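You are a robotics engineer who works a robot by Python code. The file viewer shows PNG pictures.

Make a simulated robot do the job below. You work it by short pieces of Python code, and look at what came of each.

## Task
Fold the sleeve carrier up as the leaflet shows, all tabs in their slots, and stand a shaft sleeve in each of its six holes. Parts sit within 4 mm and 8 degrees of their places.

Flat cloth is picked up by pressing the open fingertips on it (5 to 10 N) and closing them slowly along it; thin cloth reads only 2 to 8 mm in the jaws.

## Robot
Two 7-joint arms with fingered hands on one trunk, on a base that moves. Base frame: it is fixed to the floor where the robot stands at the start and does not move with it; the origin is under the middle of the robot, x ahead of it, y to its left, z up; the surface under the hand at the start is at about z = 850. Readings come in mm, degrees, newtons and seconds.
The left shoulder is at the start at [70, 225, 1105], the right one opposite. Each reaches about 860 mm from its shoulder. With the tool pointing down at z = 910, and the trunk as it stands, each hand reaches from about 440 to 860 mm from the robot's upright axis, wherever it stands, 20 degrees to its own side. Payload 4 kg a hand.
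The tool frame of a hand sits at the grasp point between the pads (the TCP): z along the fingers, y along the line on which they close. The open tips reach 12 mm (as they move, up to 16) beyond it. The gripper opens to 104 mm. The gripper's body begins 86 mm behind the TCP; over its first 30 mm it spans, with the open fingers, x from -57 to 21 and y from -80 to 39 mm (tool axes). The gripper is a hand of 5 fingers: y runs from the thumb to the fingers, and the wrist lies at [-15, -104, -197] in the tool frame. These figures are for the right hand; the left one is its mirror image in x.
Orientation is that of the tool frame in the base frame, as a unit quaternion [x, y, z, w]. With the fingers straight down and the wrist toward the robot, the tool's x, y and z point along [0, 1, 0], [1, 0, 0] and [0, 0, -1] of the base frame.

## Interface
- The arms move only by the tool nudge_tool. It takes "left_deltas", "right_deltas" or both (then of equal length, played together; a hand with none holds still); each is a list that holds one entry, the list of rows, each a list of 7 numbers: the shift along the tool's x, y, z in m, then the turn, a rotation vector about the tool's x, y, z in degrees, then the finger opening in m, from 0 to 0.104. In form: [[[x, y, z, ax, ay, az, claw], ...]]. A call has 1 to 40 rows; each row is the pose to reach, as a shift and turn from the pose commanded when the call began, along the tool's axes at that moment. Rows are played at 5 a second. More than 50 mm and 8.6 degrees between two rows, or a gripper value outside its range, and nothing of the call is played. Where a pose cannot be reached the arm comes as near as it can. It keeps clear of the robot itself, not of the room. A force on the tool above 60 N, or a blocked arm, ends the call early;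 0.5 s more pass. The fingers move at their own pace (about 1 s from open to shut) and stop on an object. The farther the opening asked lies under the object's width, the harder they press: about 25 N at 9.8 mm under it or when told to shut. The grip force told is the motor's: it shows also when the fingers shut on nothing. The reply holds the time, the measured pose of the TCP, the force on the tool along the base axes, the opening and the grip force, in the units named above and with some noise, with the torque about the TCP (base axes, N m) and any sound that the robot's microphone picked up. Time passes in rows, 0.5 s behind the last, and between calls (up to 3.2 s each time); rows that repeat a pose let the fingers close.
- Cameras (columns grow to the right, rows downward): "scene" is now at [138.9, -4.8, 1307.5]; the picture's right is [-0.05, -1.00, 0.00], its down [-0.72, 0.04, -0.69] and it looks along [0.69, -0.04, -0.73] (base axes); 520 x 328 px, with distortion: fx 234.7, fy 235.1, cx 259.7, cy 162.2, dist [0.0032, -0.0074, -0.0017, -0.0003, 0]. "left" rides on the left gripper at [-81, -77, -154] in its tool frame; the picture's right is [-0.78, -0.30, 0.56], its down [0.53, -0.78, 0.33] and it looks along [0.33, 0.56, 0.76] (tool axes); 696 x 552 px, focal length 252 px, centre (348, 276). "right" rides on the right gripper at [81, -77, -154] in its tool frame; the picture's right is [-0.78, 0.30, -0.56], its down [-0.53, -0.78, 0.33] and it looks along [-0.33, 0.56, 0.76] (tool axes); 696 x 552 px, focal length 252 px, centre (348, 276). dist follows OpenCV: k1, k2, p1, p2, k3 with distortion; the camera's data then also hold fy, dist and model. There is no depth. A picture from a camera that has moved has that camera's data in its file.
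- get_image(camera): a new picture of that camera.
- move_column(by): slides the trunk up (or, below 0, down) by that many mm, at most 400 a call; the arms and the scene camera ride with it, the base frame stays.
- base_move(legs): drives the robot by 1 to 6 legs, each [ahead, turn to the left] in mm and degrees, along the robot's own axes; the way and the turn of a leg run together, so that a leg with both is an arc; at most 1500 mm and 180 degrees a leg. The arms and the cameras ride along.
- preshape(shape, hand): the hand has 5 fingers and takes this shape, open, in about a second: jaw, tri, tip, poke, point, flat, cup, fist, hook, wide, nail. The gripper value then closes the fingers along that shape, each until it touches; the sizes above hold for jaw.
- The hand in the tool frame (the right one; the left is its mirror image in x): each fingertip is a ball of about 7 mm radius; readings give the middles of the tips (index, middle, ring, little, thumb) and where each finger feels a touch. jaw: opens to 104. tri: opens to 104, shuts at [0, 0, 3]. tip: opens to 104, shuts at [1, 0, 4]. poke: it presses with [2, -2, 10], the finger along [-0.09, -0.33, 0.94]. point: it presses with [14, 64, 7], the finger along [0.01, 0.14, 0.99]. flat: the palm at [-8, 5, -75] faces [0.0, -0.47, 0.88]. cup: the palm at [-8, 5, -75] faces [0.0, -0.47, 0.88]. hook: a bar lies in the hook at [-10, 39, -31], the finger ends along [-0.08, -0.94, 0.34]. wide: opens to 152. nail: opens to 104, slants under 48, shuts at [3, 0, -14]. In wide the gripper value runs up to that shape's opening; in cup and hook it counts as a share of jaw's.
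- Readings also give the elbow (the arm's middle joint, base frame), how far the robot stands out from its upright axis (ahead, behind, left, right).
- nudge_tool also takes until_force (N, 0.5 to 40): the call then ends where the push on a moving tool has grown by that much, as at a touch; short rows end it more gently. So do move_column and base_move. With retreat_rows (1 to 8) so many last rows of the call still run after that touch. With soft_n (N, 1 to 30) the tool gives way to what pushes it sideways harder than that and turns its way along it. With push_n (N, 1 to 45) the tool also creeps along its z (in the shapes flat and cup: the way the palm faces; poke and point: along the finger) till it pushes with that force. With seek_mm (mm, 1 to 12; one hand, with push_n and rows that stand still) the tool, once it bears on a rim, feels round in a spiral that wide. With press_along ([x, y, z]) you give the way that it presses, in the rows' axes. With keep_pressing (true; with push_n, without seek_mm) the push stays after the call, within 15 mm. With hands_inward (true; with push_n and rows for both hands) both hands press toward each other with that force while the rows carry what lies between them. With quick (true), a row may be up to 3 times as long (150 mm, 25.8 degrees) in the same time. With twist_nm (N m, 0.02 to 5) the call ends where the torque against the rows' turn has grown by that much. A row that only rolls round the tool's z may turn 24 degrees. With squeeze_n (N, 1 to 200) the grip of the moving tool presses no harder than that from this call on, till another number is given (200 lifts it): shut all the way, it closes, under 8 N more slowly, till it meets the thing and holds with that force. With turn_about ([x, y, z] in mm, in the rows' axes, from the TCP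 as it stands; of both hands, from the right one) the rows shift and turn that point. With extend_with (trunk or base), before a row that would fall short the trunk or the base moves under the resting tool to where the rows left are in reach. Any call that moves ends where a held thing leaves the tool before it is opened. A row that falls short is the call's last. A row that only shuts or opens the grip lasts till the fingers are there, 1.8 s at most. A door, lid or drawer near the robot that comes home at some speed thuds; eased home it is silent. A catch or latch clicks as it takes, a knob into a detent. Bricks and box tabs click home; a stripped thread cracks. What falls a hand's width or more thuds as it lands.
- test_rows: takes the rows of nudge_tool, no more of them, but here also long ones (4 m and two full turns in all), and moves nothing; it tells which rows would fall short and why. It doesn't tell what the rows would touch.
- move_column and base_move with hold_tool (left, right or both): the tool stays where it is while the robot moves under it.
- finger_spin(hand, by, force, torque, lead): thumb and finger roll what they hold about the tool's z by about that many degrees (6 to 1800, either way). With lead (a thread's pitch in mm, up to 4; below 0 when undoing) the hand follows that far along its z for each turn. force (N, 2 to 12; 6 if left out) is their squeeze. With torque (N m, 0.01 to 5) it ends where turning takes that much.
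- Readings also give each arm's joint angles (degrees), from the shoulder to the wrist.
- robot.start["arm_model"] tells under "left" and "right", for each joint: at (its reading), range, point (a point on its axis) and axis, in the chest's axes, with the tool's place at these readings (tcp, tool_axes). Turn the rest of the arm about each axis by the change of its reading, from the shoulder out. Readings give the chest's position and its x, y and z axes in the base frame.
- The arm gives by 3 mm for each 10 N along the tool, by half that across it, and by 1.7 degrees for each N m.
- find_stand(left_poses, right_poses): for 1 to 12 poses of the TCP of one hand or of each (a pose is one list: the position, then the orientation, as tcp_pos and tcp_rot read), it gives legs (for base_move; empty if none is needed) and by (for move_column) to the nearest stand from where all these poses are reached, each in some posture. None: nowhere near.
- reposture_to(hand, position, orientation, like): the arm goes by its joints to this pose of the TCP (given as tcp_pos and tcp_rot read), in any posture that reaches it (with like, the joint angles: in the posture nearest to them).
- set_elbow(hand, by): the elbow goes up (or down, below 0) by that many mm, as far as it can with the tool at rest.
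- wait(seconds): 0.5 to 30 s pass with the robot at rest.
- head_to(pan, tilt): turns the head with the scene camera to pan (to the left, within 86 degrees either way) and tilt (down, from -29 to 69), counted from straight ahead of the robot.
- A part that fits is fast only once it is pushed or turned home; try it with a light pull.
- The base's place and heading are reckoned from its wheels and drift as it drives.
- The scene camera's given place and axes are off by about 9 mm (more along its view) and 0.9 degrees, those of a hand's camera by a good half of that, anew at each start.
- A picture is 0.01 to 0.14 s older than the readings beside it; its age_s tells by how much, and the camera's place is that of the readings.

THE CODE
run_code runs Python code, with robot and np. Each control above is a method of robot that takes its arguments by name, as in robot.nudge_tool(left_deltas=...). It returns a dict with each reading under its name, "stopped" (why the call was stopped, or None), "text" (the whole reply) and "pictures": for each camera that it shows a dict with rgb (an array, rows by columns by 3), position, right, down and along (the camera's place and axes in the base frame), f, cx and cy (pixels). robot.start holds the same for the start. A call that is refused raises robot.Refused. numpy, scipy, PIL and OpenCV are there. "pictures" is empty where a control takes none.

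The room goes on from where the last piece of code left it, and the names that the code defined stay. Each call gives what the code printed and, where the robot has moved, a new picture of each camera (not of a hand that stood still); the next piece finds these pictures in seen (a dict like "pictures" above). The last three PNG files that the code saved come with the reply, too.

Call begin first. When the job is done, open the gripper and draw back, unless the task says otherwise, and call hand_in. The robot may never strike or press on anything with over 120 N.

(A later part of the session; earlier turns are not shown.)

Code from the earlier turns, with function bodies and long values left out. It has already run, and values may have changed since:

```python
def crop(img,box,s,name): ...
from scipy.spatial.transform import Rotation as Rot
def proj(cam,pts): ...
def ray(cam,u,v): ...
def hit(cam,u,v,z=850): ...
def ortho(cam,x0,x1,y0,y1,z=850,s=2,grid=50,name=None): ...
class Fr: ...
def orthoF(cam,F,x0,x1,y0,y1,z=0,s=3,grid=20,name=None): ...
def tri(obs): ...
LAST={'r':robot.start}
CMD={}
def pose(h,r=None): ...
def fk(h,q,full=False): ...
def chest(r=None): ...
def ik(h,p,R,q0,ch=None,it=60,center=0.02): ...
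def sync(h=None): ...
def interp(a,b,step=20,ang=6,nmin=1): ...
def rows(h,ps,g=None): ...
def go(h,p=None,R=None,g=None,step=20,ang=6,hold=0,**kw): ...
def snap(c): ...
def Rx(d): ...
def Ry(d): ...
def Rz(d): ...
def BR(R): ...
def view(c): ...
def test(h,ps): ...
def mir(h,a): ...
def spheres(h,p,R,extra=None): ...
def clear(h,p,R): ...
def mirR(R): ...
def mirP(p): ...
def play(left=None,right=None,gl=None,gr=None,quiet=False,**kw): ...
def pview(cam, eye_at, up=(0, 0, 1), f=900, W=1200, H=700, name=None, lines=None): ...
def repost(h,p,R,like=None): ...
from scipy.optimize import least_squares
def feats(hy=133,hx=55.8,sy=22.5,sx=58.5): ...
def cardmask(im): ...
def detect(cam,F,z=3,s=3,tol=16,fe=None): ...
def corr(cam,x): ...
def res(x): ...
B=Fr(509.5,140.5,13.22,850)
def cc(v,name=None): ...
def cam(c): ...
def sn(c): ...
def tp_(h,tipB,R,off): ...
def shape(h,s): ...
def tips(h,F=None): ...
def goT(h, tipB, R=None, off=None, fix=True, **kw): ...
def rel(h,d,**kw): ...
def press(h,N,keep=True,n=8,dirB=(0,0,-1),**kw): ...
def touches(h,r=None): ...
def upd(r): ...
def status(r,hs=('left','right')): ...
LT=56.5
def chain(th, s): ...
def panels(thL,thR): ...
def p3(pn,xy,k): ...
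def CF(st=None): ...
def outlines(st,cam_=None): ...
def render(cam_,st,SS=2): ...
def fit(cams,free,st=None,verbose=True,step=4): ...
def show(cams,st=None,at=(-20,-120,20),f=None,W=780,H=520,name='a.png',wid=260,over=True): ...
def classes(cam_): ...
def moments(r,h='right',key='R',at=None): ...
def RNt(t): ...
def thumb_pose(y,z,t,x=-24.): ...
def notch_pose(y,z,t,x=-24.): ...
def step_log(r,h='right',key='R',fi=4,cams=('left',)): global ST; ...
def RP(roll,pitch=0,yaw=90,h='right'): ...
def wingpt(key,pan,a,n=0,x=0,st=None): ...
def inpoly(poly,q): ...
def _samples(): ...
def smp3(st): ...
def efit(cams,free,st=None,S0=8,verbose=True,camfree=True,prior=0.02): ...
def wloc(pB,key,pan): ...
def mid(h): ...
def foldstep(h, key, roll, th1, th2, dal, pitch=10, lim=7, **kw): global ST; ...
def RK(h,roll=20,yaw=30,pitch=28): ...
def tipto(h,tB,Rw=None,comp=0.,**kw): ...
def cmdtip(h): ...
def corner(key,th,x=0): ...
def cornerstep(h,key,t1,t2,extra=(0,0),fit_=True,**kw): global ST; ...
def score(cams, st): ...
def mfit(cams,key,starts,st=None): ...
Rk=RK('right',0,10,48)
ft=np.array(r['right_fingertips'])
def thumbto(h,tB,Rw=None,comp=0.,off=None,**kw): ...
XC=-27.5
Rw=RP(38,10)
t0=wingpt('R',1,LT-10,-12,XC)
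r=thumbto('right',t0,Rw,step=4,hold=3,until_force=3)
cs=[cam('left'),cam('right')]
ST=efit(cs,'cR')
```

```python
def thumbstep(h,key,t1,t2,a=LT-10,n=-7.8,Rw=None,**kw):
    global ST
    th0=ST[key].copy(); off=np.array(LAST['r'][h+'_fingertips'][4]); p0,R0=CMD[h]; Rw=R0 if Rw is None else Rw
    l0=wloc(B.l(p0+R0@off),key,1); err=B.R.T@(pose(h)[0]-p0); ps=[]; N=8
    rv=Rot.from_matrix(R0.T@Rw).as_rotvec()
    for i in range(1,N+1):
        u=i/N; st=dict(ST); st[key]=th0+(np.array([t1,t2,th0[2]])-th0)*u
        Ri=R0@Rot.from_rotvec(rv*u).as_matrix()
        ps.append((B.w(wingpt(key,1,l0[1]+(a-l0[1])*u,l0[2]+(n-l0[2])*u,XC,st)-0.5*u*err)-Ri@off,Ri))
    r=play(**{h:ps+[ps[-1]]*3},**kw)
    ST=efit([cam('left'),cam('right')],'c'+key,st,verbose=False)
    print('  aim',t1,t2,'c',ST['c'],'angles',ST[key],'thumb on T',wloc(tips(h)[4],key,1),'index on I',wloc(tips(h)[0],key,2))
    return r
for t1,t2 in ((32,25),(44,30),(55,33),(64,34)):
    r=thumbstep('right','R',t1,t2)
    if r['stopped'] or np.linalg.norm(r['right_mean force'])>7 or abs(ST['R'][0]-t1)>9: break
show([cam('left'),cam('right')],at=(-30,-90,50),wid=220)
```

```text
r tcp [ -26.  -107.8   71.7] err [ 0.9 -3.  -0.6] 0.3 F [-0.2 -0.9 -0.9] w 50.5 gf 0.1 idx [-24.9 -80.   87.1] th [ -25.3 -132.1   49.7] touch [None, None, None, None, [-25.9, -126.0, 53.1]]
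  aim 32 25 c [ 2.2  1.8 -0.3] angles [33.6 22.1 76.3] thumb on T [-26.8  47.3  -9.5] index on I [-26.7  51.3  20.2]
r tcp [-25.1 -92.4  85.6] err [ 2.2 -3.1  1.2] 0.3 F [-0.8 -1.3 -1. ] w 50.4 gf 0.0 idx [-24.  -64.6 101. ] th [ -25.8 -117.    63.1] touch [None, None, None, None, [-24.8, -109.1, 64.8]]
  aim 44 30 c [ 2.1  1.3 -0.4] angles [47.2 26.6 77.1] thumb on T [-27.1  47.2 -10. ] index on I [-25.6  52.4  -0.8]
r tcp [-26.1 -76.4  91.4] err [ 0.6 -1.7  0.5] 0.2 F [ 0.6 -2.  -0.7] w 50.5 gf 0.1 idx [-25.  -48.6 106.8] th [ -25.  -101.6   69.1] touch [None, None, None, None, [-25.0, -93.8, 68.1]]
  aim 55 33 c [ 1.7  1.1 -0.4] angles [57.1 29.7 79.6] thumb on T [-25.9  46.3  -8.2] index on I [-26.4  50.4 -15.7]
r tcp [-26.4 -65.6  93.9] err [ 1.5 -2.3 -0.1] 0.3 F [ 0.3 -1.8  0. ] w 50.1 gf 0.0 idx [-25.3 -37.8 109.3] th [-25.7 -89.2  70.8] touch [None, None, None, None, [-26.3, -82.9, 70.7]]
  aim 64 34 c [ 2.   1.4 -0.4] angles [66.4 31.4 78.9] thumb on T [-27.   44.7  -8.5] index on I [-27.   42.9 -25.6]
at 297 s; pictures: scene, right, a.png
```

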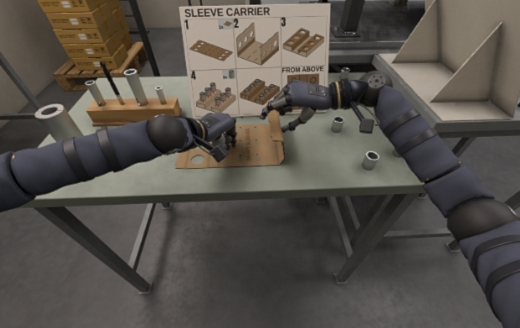

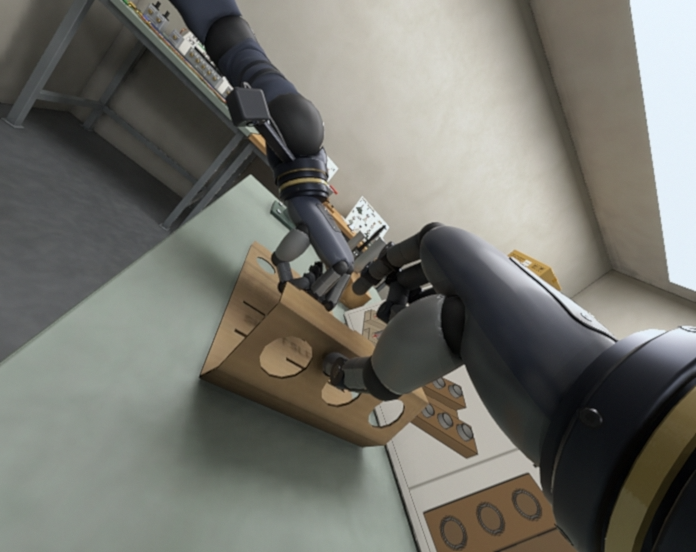

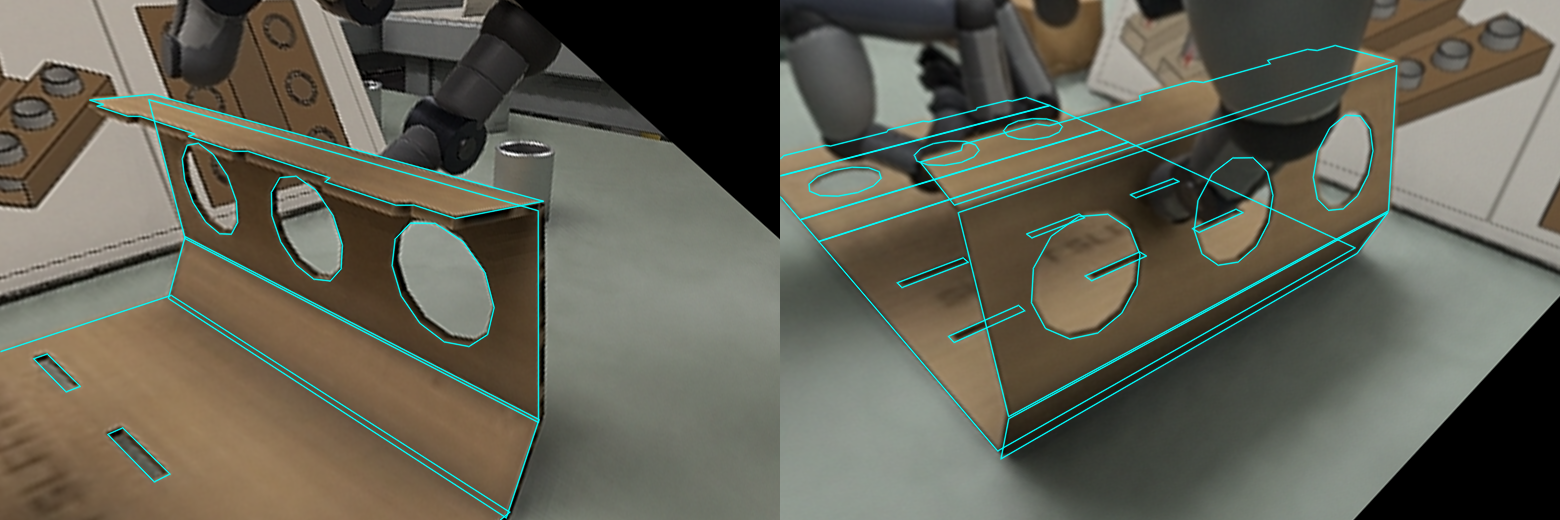

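```python
p0,R0=CMD['right']; ps=[]
for g in np.linspace(0.05,0.012,14)[1:]:
    ps.append((p0-R0[:,1]*(0.05-g)*500,R0,g))
r=play(right=ps+[ps[-1]]*3); print(r['right_fingertips'])
cs=[cam('left'),cam('right')]; ST=efit(cs,'cR'); print(wloc(tips('right')[4],'R',1),wloc(tips('right')[0],'R',2))
show(cs,at=(-30,-80,70),wid=150)
```

```text
r tcp [-27.2 -81.   82.9] err [ 0.7 -2.7  0.6] 0.3 F [ 0.6 -0.9  2.1] w 18.3 gf 4.8 idx [-28.1 -69.7  86.9] th [-26.4 -90.   73.8] touch [[-28.0, -65.8, 80.6], None, None, None, [-27.6, -83.3, 72.2]]
[[1.6, 11.4, 3.6], [-8.6, -3.8, -51.3], [-25.1, -5.1, -58.3], [-36.0, -8.0, -64.7], [-0.6, -12.7, 1.8]]
efit c [ 2.   1.3 -0.4] L [0. 0. 0.] R [65.7 30.1 87.1] | tipL [184.5   1.5] tipR [-59.1  80.2] n [386, 296] rms 0.39 dcam [np.float64(0.5), np.float64(0.3)]
[-27.7  48.1  -7.6] [-29.6  11.6  -6.1]
at 300 s; pictures: scene, right, a.png
```

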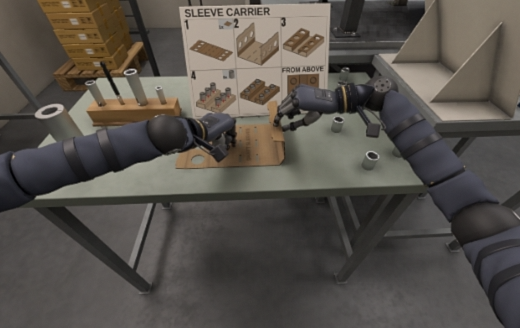

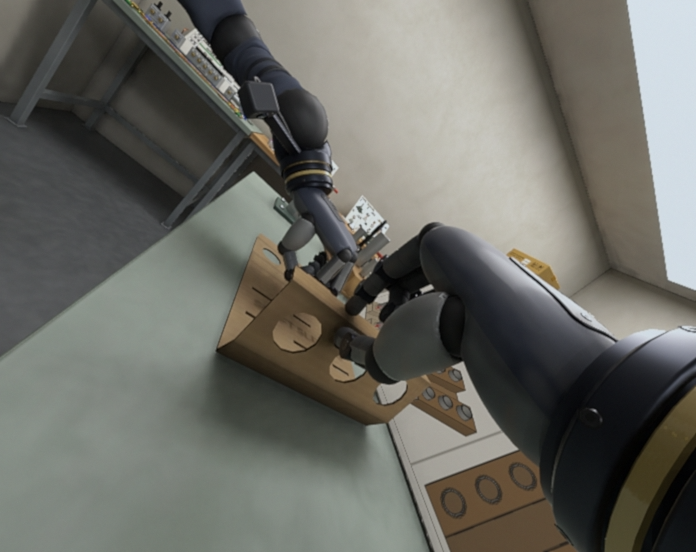

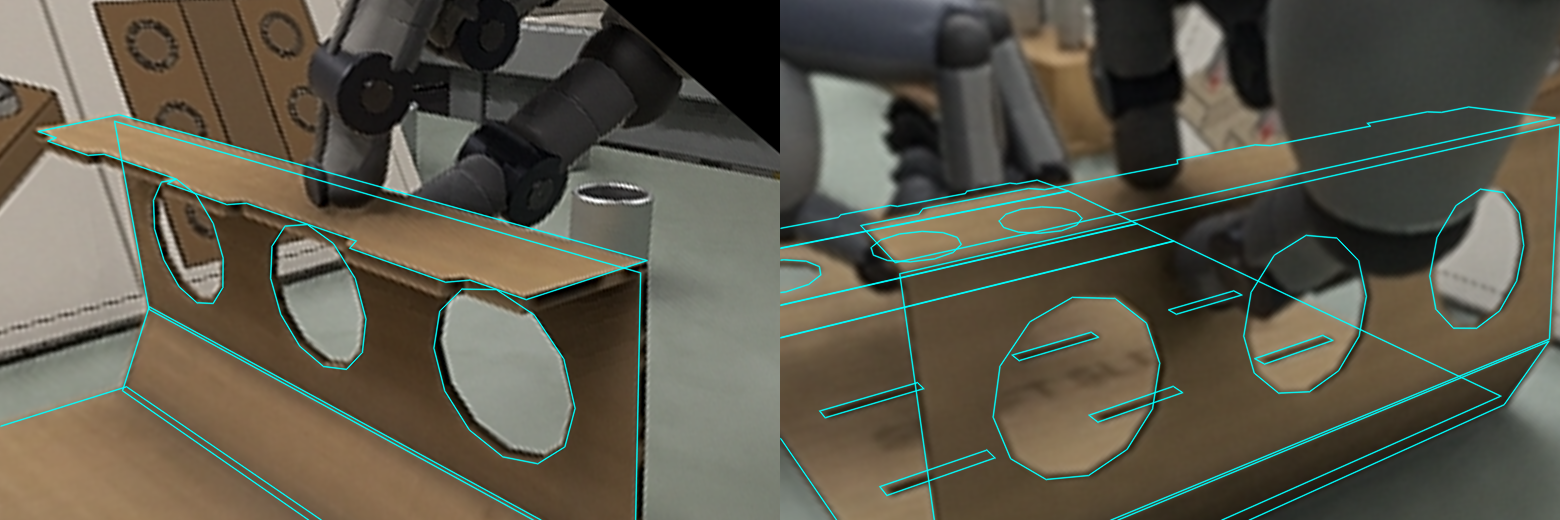

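```python
def notchstep(h,key,t1,t2,roll,pitch=10,extra=(0,0),N=8,**kw):
    global ST
    th0=ST[key].copy(); p0,R0=CMD[h]; Rw=RP(roll,pitch,h=h); rv=Rot.from_matrix(R0.T@Rw).as_rotvec()
    off=R0.T@(B.w(corner(key,th0,XC))-p0); ps=[]
    for i in range(1,N+1):
        u=i/N; Ri=R0@Rot.from_rotvec(rv*u).as_matrix()
        ps.append((B.w(corner(key,th0[:2]+(np.array([t1,t2])-th0[:2])*u,XC)+np.r_[0,extra]*u)-Ri@off,Ri))
    r=play(**{h:ps+[ps[-1]]*3},**kw)
    st=dict(ST); st[key]=np.array([t1,t2,th0[2]]); cs=[cam('left'),cam('right')]
    a=efit(cs,'c'+key,st,verbose=False); st2=dict(st); st2[key]=np.array([t1+6,t2-9,th0[2]]); b=efit(cs,'c'+key,st2,verbose=False)
    ST=a if score(cs,a)>=score(cs,b) else b; s=-1 if key=='R' else 1
    print('  aim',t1,t2,'c',ST['c'],'angles',ST[key],'thumb on T',wloc(tips(h)[4],key,1),'index on I',wloc(tips(h)[0],key,2),'tab',wingpt(key,2,27,0,0,dict(ST,c=np.zeros(3)))[1:])
    return r
for t1,t2,roll,ex in ((66,40,32,(0,-1)),(66,52,22,(0,-0.5)),(65,65,12,(0,0))):
    r=notchstep('right','R',t1,t2,roll,extra=ex)
    if r['stopped'] or np.linalg.norm(r['right_mean force'])>12 or abs(ST['R'][0]-t1)>10: break
show([cam('left'),cam('right')],at=(-30,-60,45),wid=200)
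```

```text
r tcp [-27.1 -68.5  80.6] err [ 0.8 -0.3  1.4] 0.5 F [ 0.8 -0.9  4.5] w 16.6 gf 4.8 idx [-27.7 -57.4  83.2] th [-26.7 -78.3  72.7] touch [[-27.8, -57.9, 78.8], None, None, None, [-26.9, -72.4, 70.6]]
  aim 66 40 c [ 2.3  1.4 -0.3] angles [70.5 36.9 88.5] thumb on T [-28.6  46.6  -7.4] index on I [-29.6   9.6  -6.1] tab [-43.9  72.5]
r tcp [-26.8 -62.9  77.1] err [ 1.  -2.4  3.2] 0.3 F [0.2 0.3 5.2] w 17.8 gf 5.2 idx [-27.5 -51.5  77.7] th [-26.3 -74.   71. ] touch [[-27.5, -53.0, 73.4], None, None, None, [-26.8, -67.6, 68.7]]
  aim 66 52 c [ 1.7  1.5 -0.4] angles [70.6 44.9 91.3] thumb on T [-27.6  45.4  -9.4] index on I [-28.9   7.9  -4.7] tab [-38.2  64.9]
r tcp [-25.9 -51.1  70.4] err [1.9 0.3 5.2] 0.4 F [-0.7  1.2  6. ] w 18.2 gf 5.5 idx [-26.6 -39.8  69. ] th [-25.4 -63.   66.3] touch [[-27.2, -43.9, 66.1], None, None, None, [-26.3, -59.1, 61.0]]
  aim 65 65 c [ 2.2  1.1 -0.3] angles [69.4 59.6 89.9] thumb on T [-27.3  45.8  -7.8] index on I [-28.6   8.7  -6. ] tab [-30.6  52.8]
at 307 s; pictures: scene, right, a.png
```

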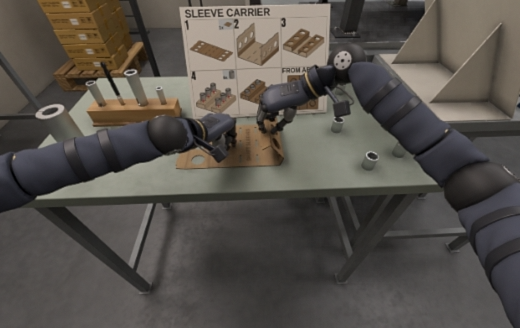

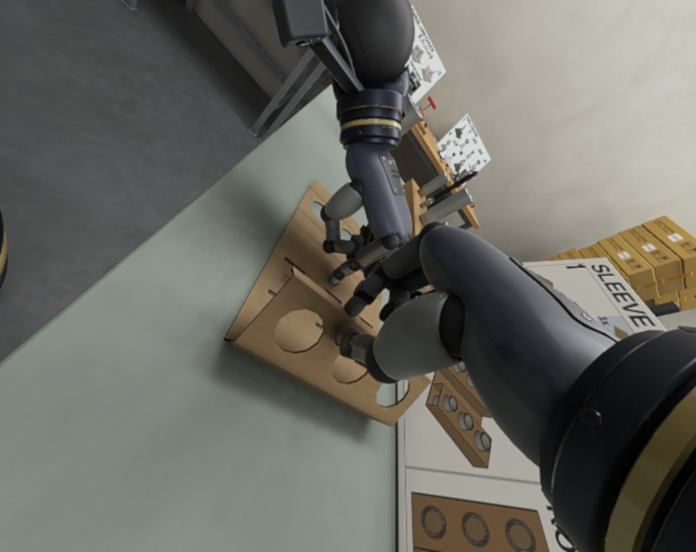

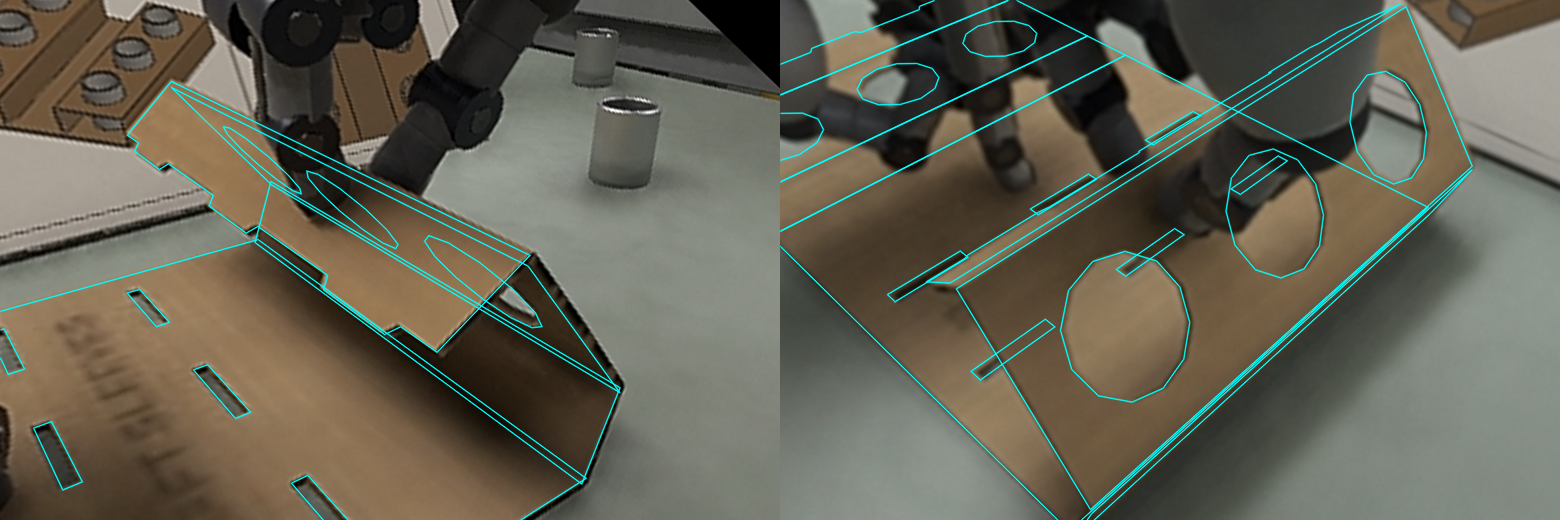

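```python
for t1,t2,roll,ex in ((68,75,4,(0,0)),(68,88,-2,(0,0)),(69,99,-5,(0,0))):
    r=notchstep('right','R',t1,t2,roll,extra=ex)
    if r['stopped'] or np.linalg.norm(r['right_mean force'])>12 or abs(ST['R'][0]-t1)>12: break
status(r,['left'])
show([cam('left'),cam('right')],at=(-30,-40,20),wid=170)
```

```text
r tcp [-28.3 -43.3  57.4] err [-0.7 -0.2  2.1] 0.3 F [0.2 0.9 4.2] w 9.3 gf 1.4 idx [-28.3 -30.9  53.7] th [-27.6 -53.4  53.3] touch [[-28.5, -35.6, 49.3], None, None, None, [-29.3, -57.0, 43.9]]
  aim 68 75 c [ 2.3  1.2 -0.3] angles [64.2 85.8 80.7] thumb on T [-29.6  44.1  -7.4] index on I [-30.4   4.7  -6.6] tab [-23.3  32.3]
r tcp [-26.5 -39.2  51.6] err [ 1.2 -0.6  0.5] 0.2 F [-0.1  0.6  2.9] w 10.6 gf 0.8 idx [-26.9 -28.8  47.5] th [-25.9 -52.4  48.9] touch [[-25.9, -32.2, 43.2], None, None, None, [-28.0, -54.7, 40.6]]
  aim 68 88 c [ 2.2  1.3 -0.4] angles [63.4 92.9 80.2] thumb on T [-27.7  42.4  -7.8] index on I [-28.9   4.1  -6.3] tab [-23.   24.9]
r tcp [-27.7 -35.   45.8] err [0. 0. 0.] 0.0 F [1.1 0.2 1.9] w 11.5 gf 0.0 idx [-28.2 -22.4  40.5] th [-27.4 -48.   44.1] touch [None, None, None, None, [-28.0, -51.7, 34.5]]
TEXT: ['stopped in row 8 (right hand): the held thing left the tool; the commanded pose is now the measured one']
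  aim 69 99 c [ 1.5  0.8 -0.4] angles [ 65.1 101.7  78.3] thumb on T [-28.5  43.3  -9.4] index on I [-29.5   2.2 -10.6] tab [-22.6  13.5]
l tcp [-8.6 43.6 12.3] err [ 0.5 -1.3  0.9] 0.1 F [0.4 0.2 9.3] w 0.1 gf 0.1 idx [-6.8 39.6  9.7] th [-26.2  49.1  49.3] touch [[-3.1, 34.8, 5.4], None, None, None, None]
TEXT: ['stopped in row 8 (right hand): the held thing left the tool; the commanded pose is now the measured one']
at 314 s; pictures: scene, right, a.png
```

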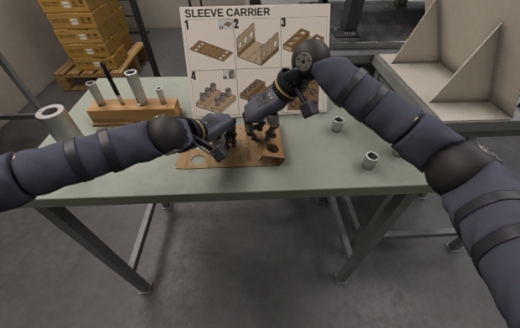

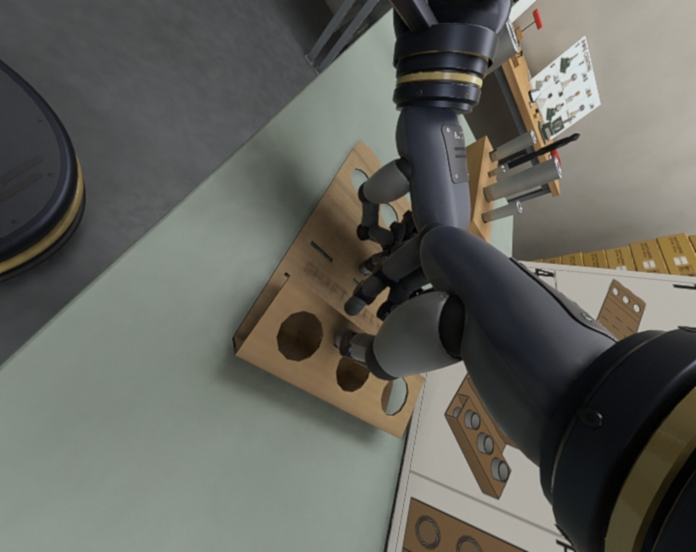

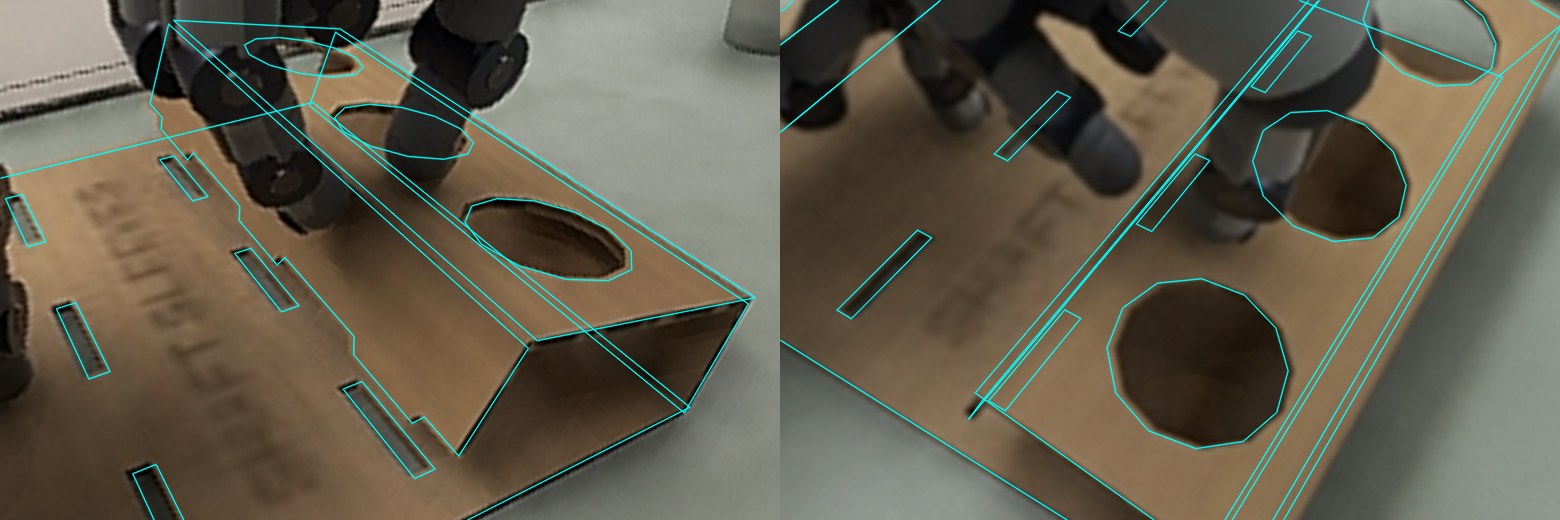

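```python
def tab(key,th=None):
    s=-1 if key=='R' else 1; P_,D=chain(ST[key] if th is None else th,s); return P_[3]+3*D[2]
def solve_tab(key,y,z,th3=None):
    th3=ST[key][2] if th3 is None else th3; s=-1 if key=='R' else 1
    return least_squares(lambda t:tab(key,[t[0],t[1],th3])-[s*y,z],ST[key][:2]).x
def tabstep(h,key,y,z,fi=4,hold=3,**kw):
    global ST
    t=solve_tab(key,y,z); l=wloc(tips(h)[fi],key,1); st=dict(ST); st[key]=np.r_[t,ST[key][2]]
    d=wingpt(key,1,l[1],l[2],0,st)-wingpt(key,1,l[1],l[2],0); d[0]=0
    r=rel(h,d,step=1,hold=hold,**kw)
    ST=efit([cam('left'),cam('right')],'c'+key,st,S0=6,verbose=False)
    print('  moved',d,'c',ST['c'],'angles',ST[key],'tab',tab(key),'finger on T',wloc(tips(h)[fi],key,1))
    return r
r=tabstep('right','R',23.0,8); r=tabstep('right','R',22.8,5)
show([cam('left')],at=(-40,-25,8),wid=100,W=1100,H=600)
show([cam('left')],at=(-40,-25,8),wid=100,W=1100,H=600,over=False,name='b.png')
```

```text
r tcp [-26.  -33.8  43.8] err [ 1.7 -1.3  1.3] 0.3 F [-0.9  0.2  2.5] w 11.5 gf 0.2 idx [-26.5 -21.2  38.4] th [-25.7 -49.1  41.3] touch [None, None, None, None, [-28.7, -53.1, 33.1]]
  moved [ 0.   2.4 -3.3] c [ 1.9  0.9 -0.4] angles [ 65.3 107.4  78.8] tab [-24.2   6.7] finger on T [-27.3  40.4 -11.1]
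r tcp [-27.  -29.4  40.5] err [ 0.7  0.3 -1.4] 0.3 F [-0.7 -0.8  2.1] w 11.1 gf 0.1 idx [-27.5 -16.8  35.1] th [-26.7 -44.6  38. ] touch [None, None, None, None, [-27.9, -48.0, 29.5]]
  moved [ 0.   2.9 -0.7] c [ 2.   1.5 -0.3] angles [ 69.4 106.6  79.2] tab [-23.9   3.6] finger on T [-28.5  41.6  -9.3]
at 317 s; pictures: scene, right, a.png, b.png
```

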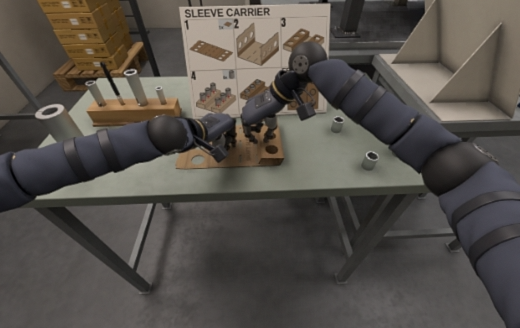

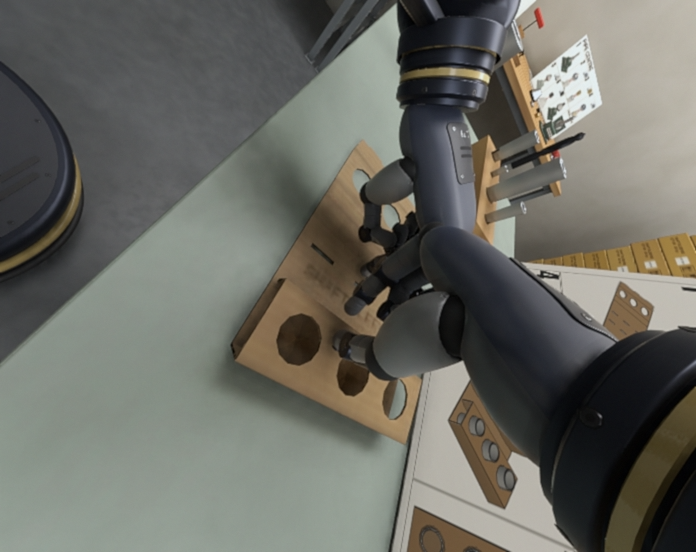

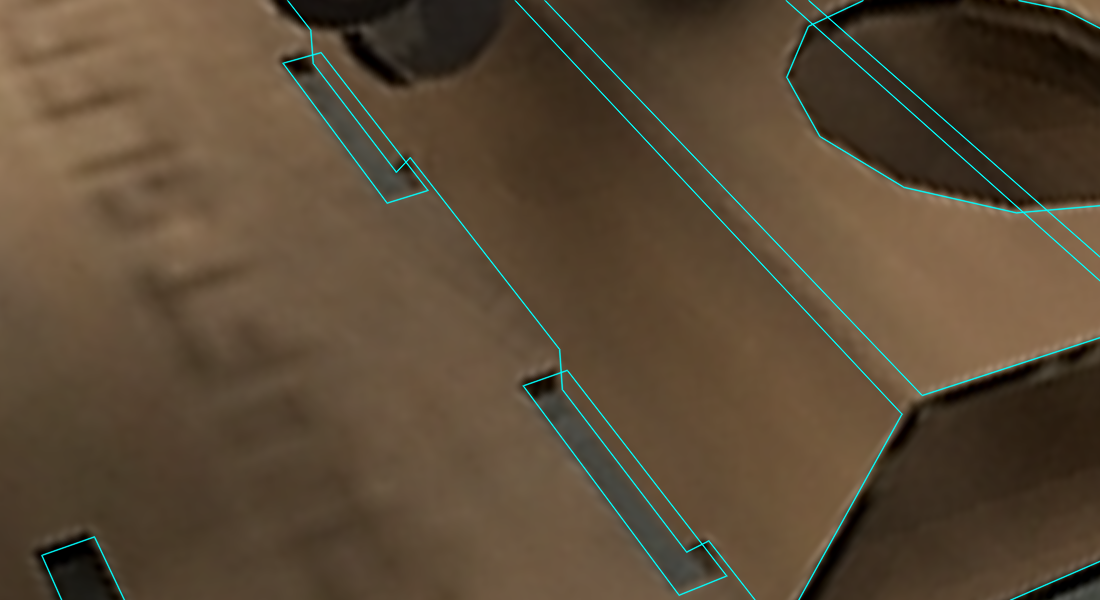

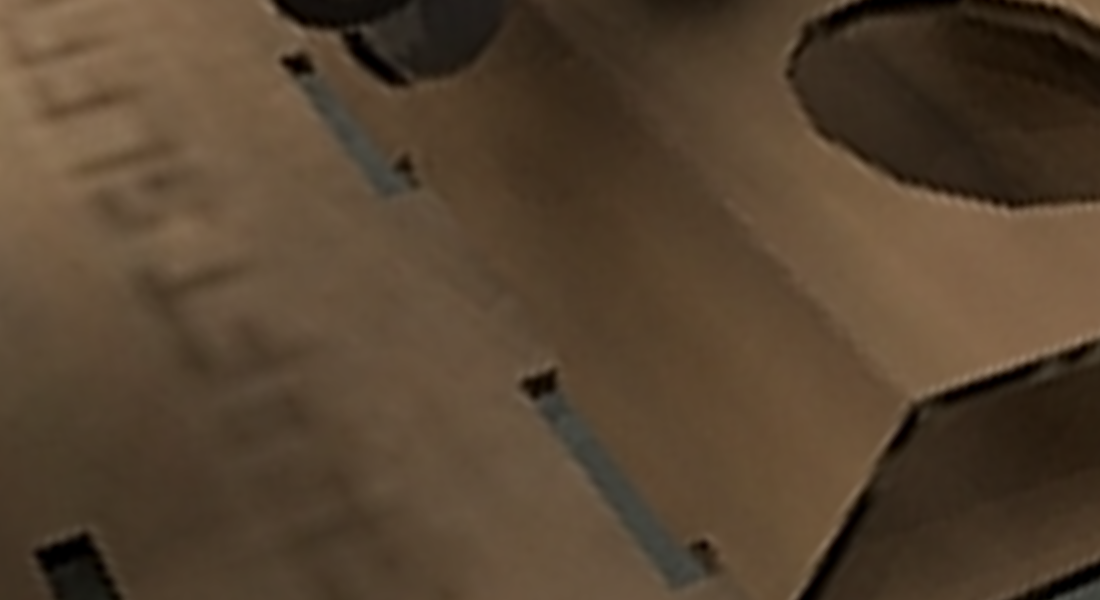

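```python
def small(h,key,d,fi=4,hold=3,**kw):
    global ST
    r=rel(h,d,step=0.7,hold=hold,**kw)
    ST=efit([cam('left'),cam('right')],'c'+key,S0=6,verbose=False)
    print('  c',ST['c'],'angles',ST[key],'tab',tab(key),'finger on T',wloc(tips(h)[fi],key,1))
    return r
r=small('right','R',[0,1.8,-0.5])
r=small('right','R',[0,1.2,-1.2])
show([cam('left')],at=(-40,-25,8),wid=100,W=1100,H=600,over=False,name='b.png')
```

```text
r tcp [-26.4 -28.9  41.1] err [ 1.3 -1.  -0.3] 0.1 F [-0.  -0.6  1.5] w 11.0 gf 0.1 idx [-26.9 -16.3  35.8] th [-25.3 -42.3  39. ] touch [None, None, None, None, [-27.3, -46.6, 29.7]]
  c [ 2.   1.3 -0.4] angles [ 70.  105.8  79.1] tab [-23.5   3.9] finger on T [-27.   43.9  -9.9]
r tcp [-27.8 -28.5  40.2] err [-0.  -1.8  0. ] 0.3 F [ 0.3 -0.5  2.5] w 11.6 gf 0.1 idx [-28.2 -15.9  34.8] th [-28.  -42.7  38.9] touch [None, None, None, None, [-28.5, -47.3, 29.8]]
  c [ 1.9  1.3 -0.4] angles [ 69.7 106.5  79.3] tab [-23.9   3.5] finger on T [-29.5  43.6 -10.1]
at 320 s; pictures: scene, b.png
```

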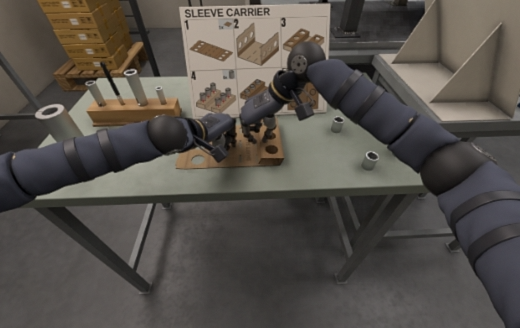

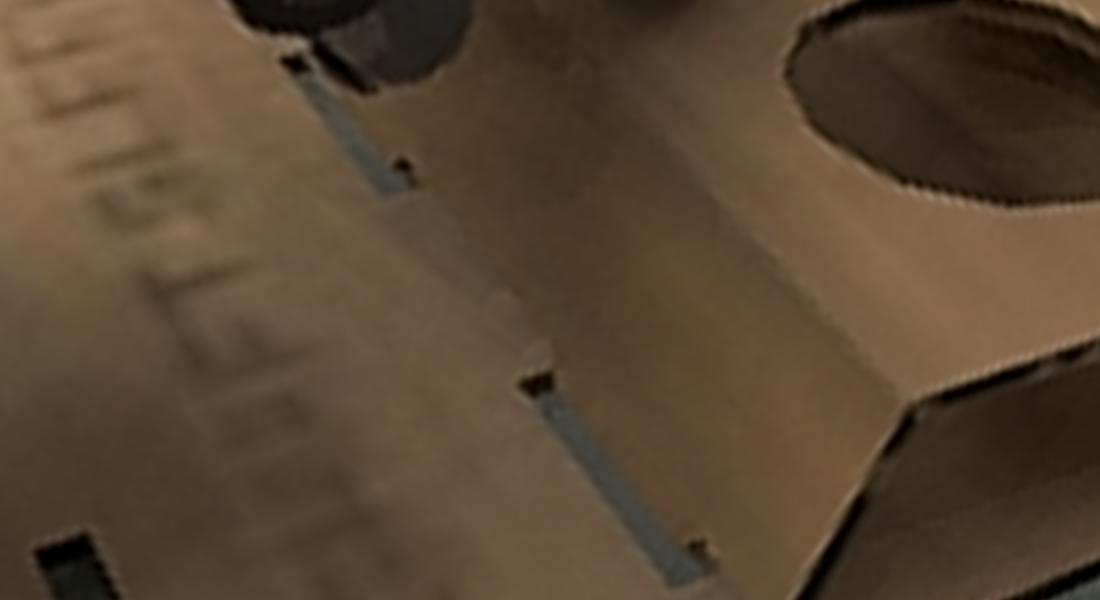

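```python
for d in ([0,2,-0.3],[0,2,-0.5]):
    r=small('right','R',d)
    if 'click' in r['text']: break
show([cam('left')],at=(-40,-25,8),wid=100,W=1100,H=600,over=False,name='b.png')
```

```text
r tcp [-27.3 -27.2  41. ] err [ 0.4 -2.5  1.1] 0.4 F [ 0.  -2.4  5.2] w 10.0 gf 0.1 idx [-27.8 -14.6  35.6] th [-26.5 -42.2  38.7] touch [None, None, None, None, [-28.1, -45.8, 29.2]]
  c [ 1.9  1.  -0.4] angles [ 69.8 106.5  78.9] tab [-23.7   3.5] finger on T [-28.1  44.3  -9.9]
r tcp [-27.2 -24.1  39.1] err [ 0.5 -1.4 -0.3] 0.3 F [-0.  -1.4  3.2] w 10.4 gf 0.2 idx [-27.7 -11.5  33.7] th [-26.2 -36.4  37.4] touch [None, None, None, None, [-29.1, -39.6, 27.6]]
TEXT: ['heard: click, click, click']
  c [ 1.9  1.1 -0.4] angles [ 71.8 106.4  77. ] tab [-22.8   1.9] finger on T [-27.8  48.8  -9.7]
at 323 s; pictures: scene, right, b.png
```

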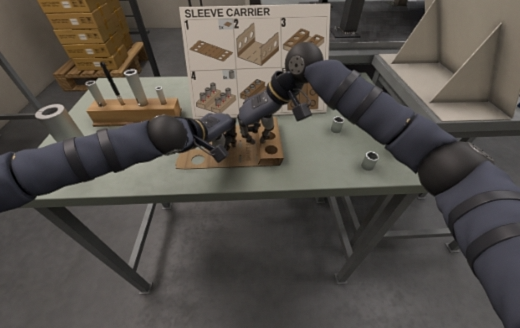

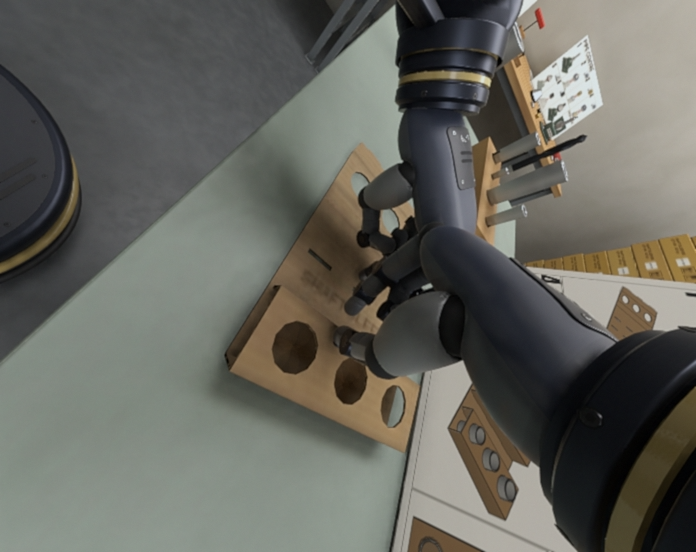

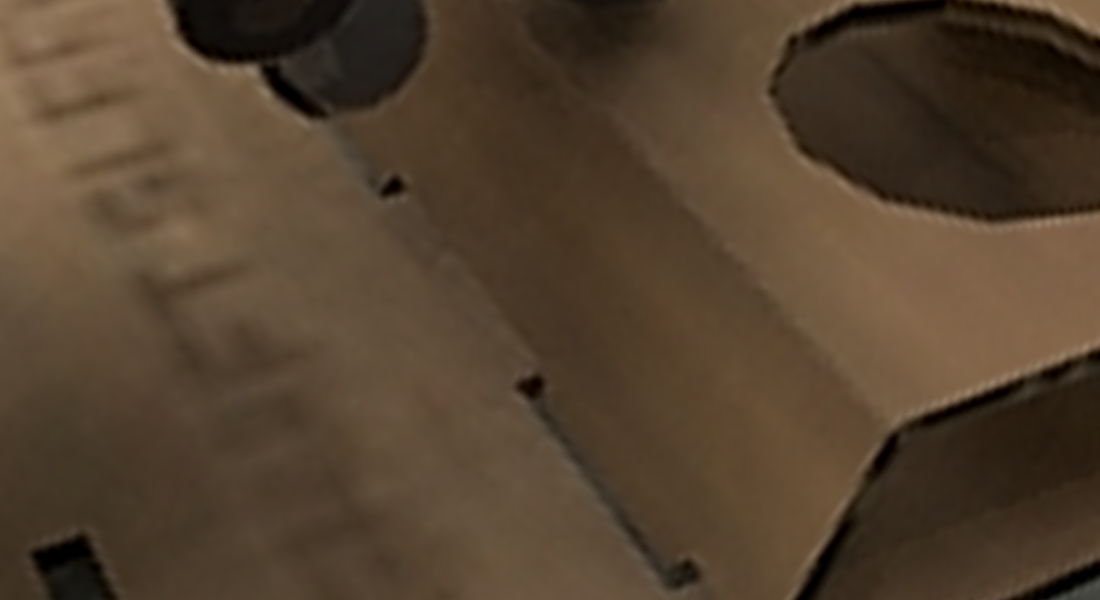

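```python
r=small('right','R',[0,1.0,-2.0])
r=small('right','R',[0,0,-1.5])
r=rel('right',[0,-2,8],step=1,hold=2)
r=rel('right',[0,-30,35],step=5,hold=2)
cs=[cam('left'),cam('right')]; ST=efit(cs,'cR'); print(tab('R'))
show(cs,at=(-40,-45,12),wid=170)
```

```text
r tcp [-27.8 -22.5  39.6] err [-0.1 -0.8  2.2] 0.3 F [-0.2 -0.2  5.1] w 9.7 gf 0.0 idx [-28.3  -9.9  34.2] th [-27.6 -36.2  37.5] touch [None, None, None, None, [-28.1, -40.5, 28.8]]
  c [ 1.3  0.9 -0.5] angles [ 72.2 106.1  76.8] tab [-22.5   1.8] finger on T [-28.7  48.9  -9.8]
r tcp [-28.  -20.7  39.2] err [-0.3  1.   3.3] 0.4 F [ 0.3 -0.3  7.8] w 11.2 gf 0.0 idx [-28.4  -8.1  33.8] th [-26.7 -34.9  38. ] touch [None, None, None, None, [-28.9, -38.3, 28.3]]
  c [ 2.2  1.  -0.3] angles [ 71.9 106.2  77. ] tab [-22.7   2. ] finger on T [-28.7  50.4 -10.2]
r tcp [-26.8 -25.6  44. ] err [ 1.  -1.9  0.1] 0.1 F [ 0.2  0.4 -0.3] w 11.2 gf 0.0 idx [-27.2 -12.9  38.7] th [-26.1 -39.7  42.8] touch None
r tcp [-28.2 -55.   78.2] err [-0.5 -1.3 -0.7] 0.1 F [-0.2 -0.   0.3] w 11.2 gf 0.1 idx [-28.6 -42.4  72.9] th [-27.6 -69.1  77. ] touch None
efit c [ 1.6  1.1 -0.3] L [0. 0. 0.] R [ 71.9 106.3  75.5] | tipL [184.5   1.5] tipR [-22.8   5. ] n [355, 224] rms 0.41 dcam [np.float64(0.5), np.float64(0.4)]
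[-22.    2.2]
at 331 s; pictures: scene, right, a.png
```

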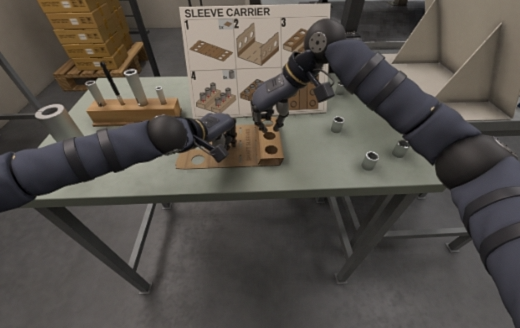

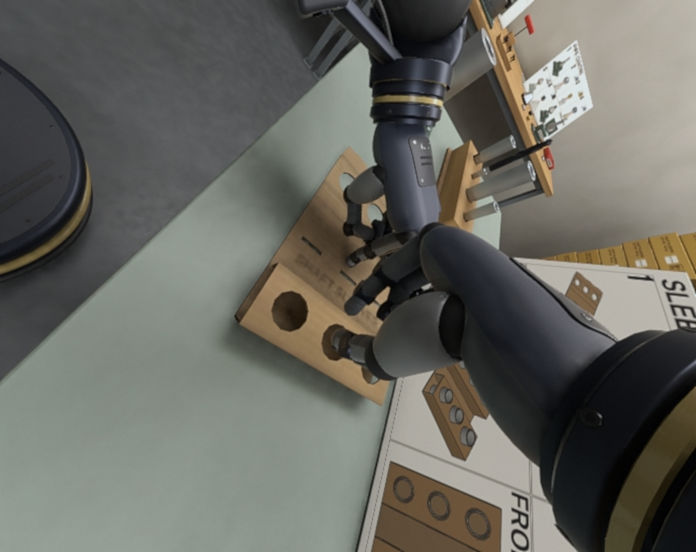

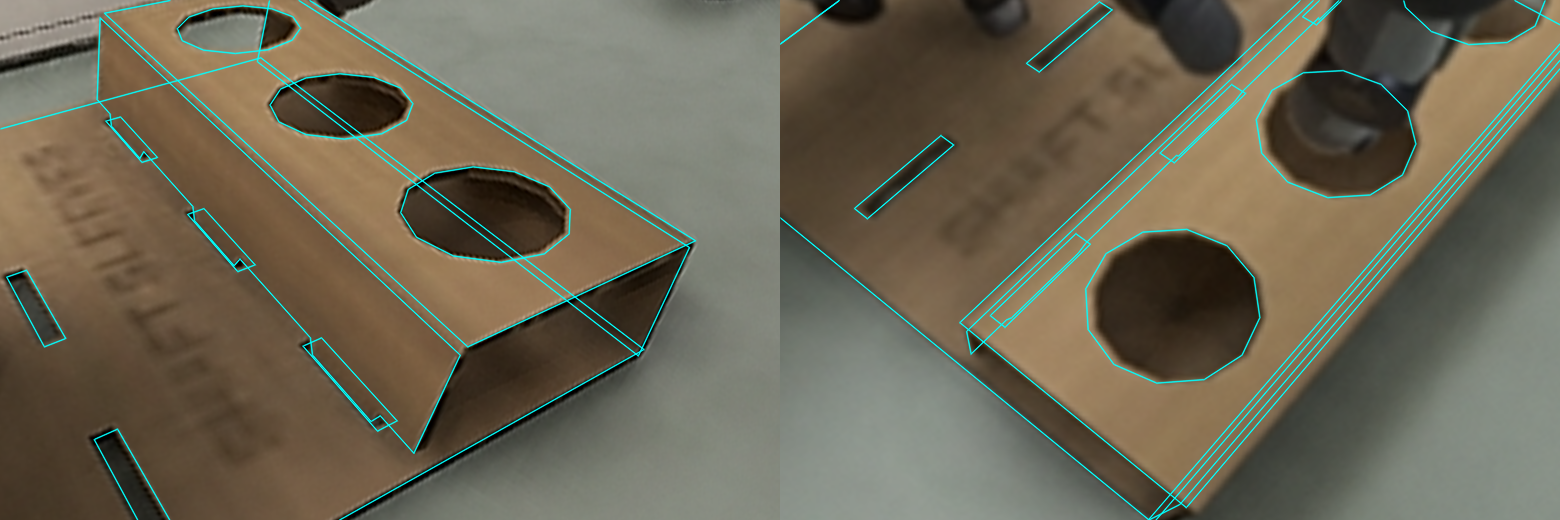

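```python
Rw=RP(18,10)
r=play(right=[CMD['right']]*4,gr=0.04,quiet=True)
r=thumbto('right',[-10,-110,55],Rw,step=8,ang=3,quiet=True)
r=thumbto('right',[-10,-104,22],Rw,step=5,hold=3); sync('right')
press('left',20)
r=rel('right',[0,14,0],step=1,until_force=2)
cs=[cam('left'),cam('right')]; ST=efit(cs,'cR'); print(tab('R'),wloc(tips('right')[4],'R',0))
show(cs,at=(-40,-55,12),wid=170)
```

```text
r tcp [ -8.8 -78.9  33.4] err [ 1.1 -0.1 -0.1] 0.2 F [-0.1  0.3 -0. ] w 37.6 gf 0.1 idx [ -7.8 -51.9  38.4] th [  -8.9 -104.    21.8] touch None
l tcp [-8.7 43.5 12. ] err [0. 0. 0.] 0.0 F [-0.9  1.6 17.8] w 0.1 gf 0.0 idx [-6.1 39.1  9. ] th [-26.7  49.3  48.8] touch [[-3.0, 34.4, 4.6], None, None, None, None]
  tips [-6.1 39.1  9. ]
r tcp [-10.2 -65.3  33. ] err [-1.4 -0.4 -0.4] 0.1 F [-0.7 -2.4 -1.2] w 40.4 gf 0.1 idx [ -9.2 -38.3  38. ] th [ -9.5 -91.9  21.6] touch [None, None, None, None, [-9.9, -85.7, 22.6]]
efit c [ 2.7  0.4 -0.5] L [0. 0. 0.] R [ 71.6 106.9  76.4] | tipL [184.5   1.5] tipR [-23.5   4.5] n [339, 257] rms 0.43 dcam [np.float64(0.6), np.float64(0.3)]
[-22.7   1.6] [-11.4  23.6  -7.3]
at 343 s; pictures: scene, right, a.png
```

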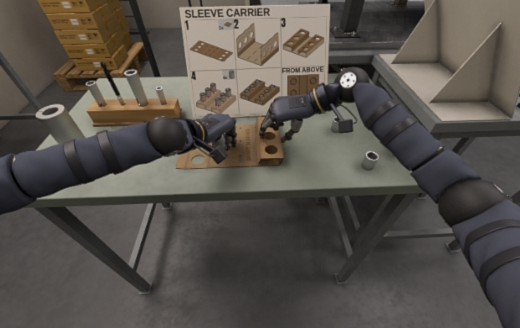

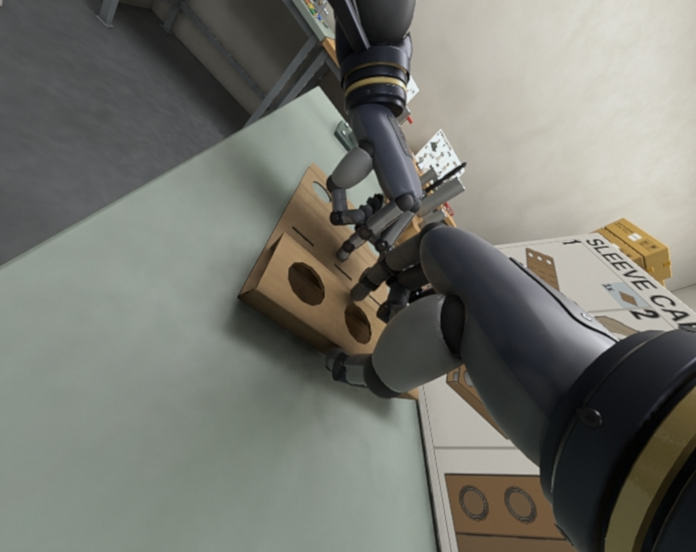

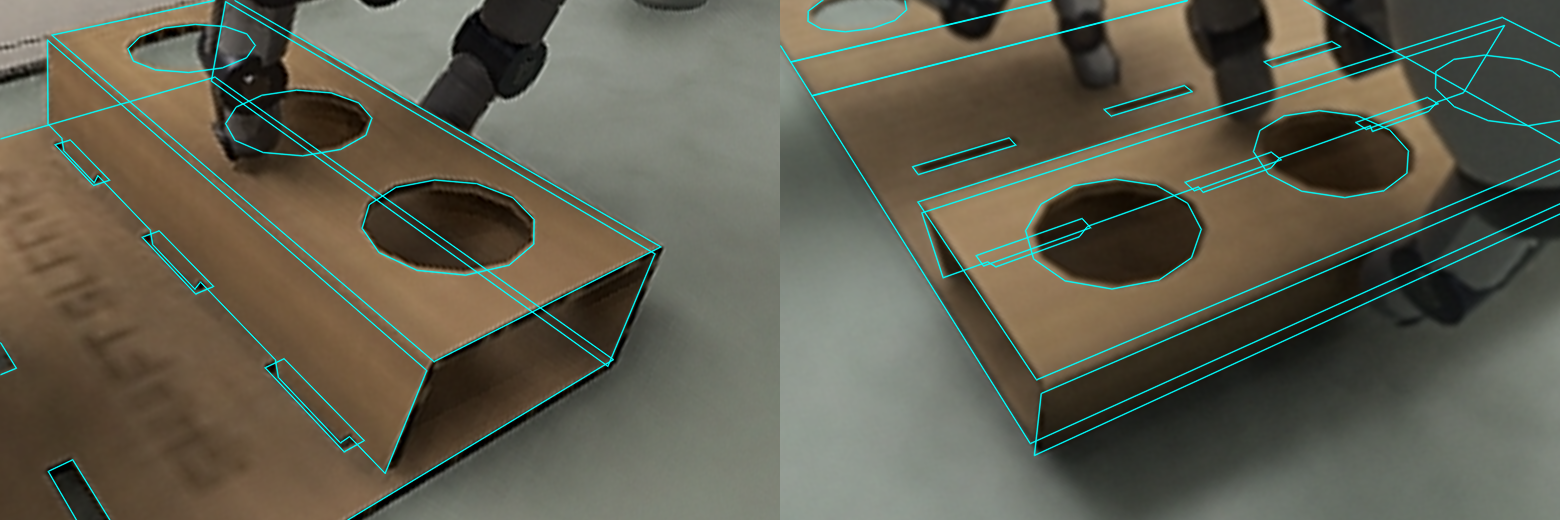

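```python
for i in range(5):
    r=rel('right',[0,3.5,0.5 if i<3 else 0],step=0.9,hold=3)
    st=dict(ST); st['R']=ST['R']+[4,-4,4]
    ST=efit([cam('left'),cam('right')],'cR',st,S0=7,verbose=False); print('  c',ST['c'],ST['R'],'tab',tab('R'),'left F',B.R.T@np.array(r['left_contact_force']))
    if np.linalg.norm(r['right_mean force'])>14 or ST['c'][1]>5 or 'heard' in r['text']: break
show([cam('left'),cam('right')],at=(-40,-50,12),wid=170)
```

```text
r tcp [-11.  -63.7  31.8] err [-2.2 -2.3 -2.1] 0.2 F [-0.6 -4.6  0.6] w 39.1 gf 0.0 idx [ -9.9 -36.7  36.7] th [-10.5 -91.4  19.1] touch [None, None, None, None, [-10.4, -85.3, 21.6]]
  c [ 2.5  0.9 -0.5] [ 71.8 106.7  76. ] tab [-22.5   1.6] left F [ 0.7  2.9 20.1]
r tcp [ -9.9 -62.1  33.1] err [-1.1 -4.2 -1.3] 0.4 F [-1.4 -9.1  0.3] w 40.0 gf 0.0 idx [ -8.8 -35.1  37.9] th [ -9.5 -89.9  20.5] touch [None, None, None, None, [-9.2, -85.0, 22.0]]
  c [ 3.  -0.3 -0.2] [ 72.2 106.4  76.7] tab [-22.6   1.5] left F [ 0.5  3.3 20.4]
r tcp [ -8.4 -62.   33.2] err [ 0.4 -7.6 -1.7] 0.6 F [ -1.1 -12.6  -0.9] w 38.9 gf 0.1 idx [ -7.2 -35.   38. ] th [ -7.7 -89.   21.3] touch [None, None, None, None, [-8.2, -83.5, 23.1]]
  c [2.8 1.  0.2] [ 72.1 106.8  76.2] tab [-22.5   1.2] left F [-1.2  6.1 20.2]
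r tcp [ -9.3 -58.6  31.4] err [-0.5 -7.8 -3.5] 0.7 F [ -0.2 -15.6  -2.5] w 38.7 gf 0.0 idx [ -8.1 -31.6  36.1] th [ -8.6 -85.6  19.5] touch [[-10.0, -27.3, 26.9], None, None, None, [-8.9, -80.9, 22.2]]
  c [ 3.5  4.2 -0. ] [ 72.8 106.6  76.1] tab [-22.4   0.8] left F [-0.5  8.7 21.4]
at 350 s; pictures: scene, right, a.png
```

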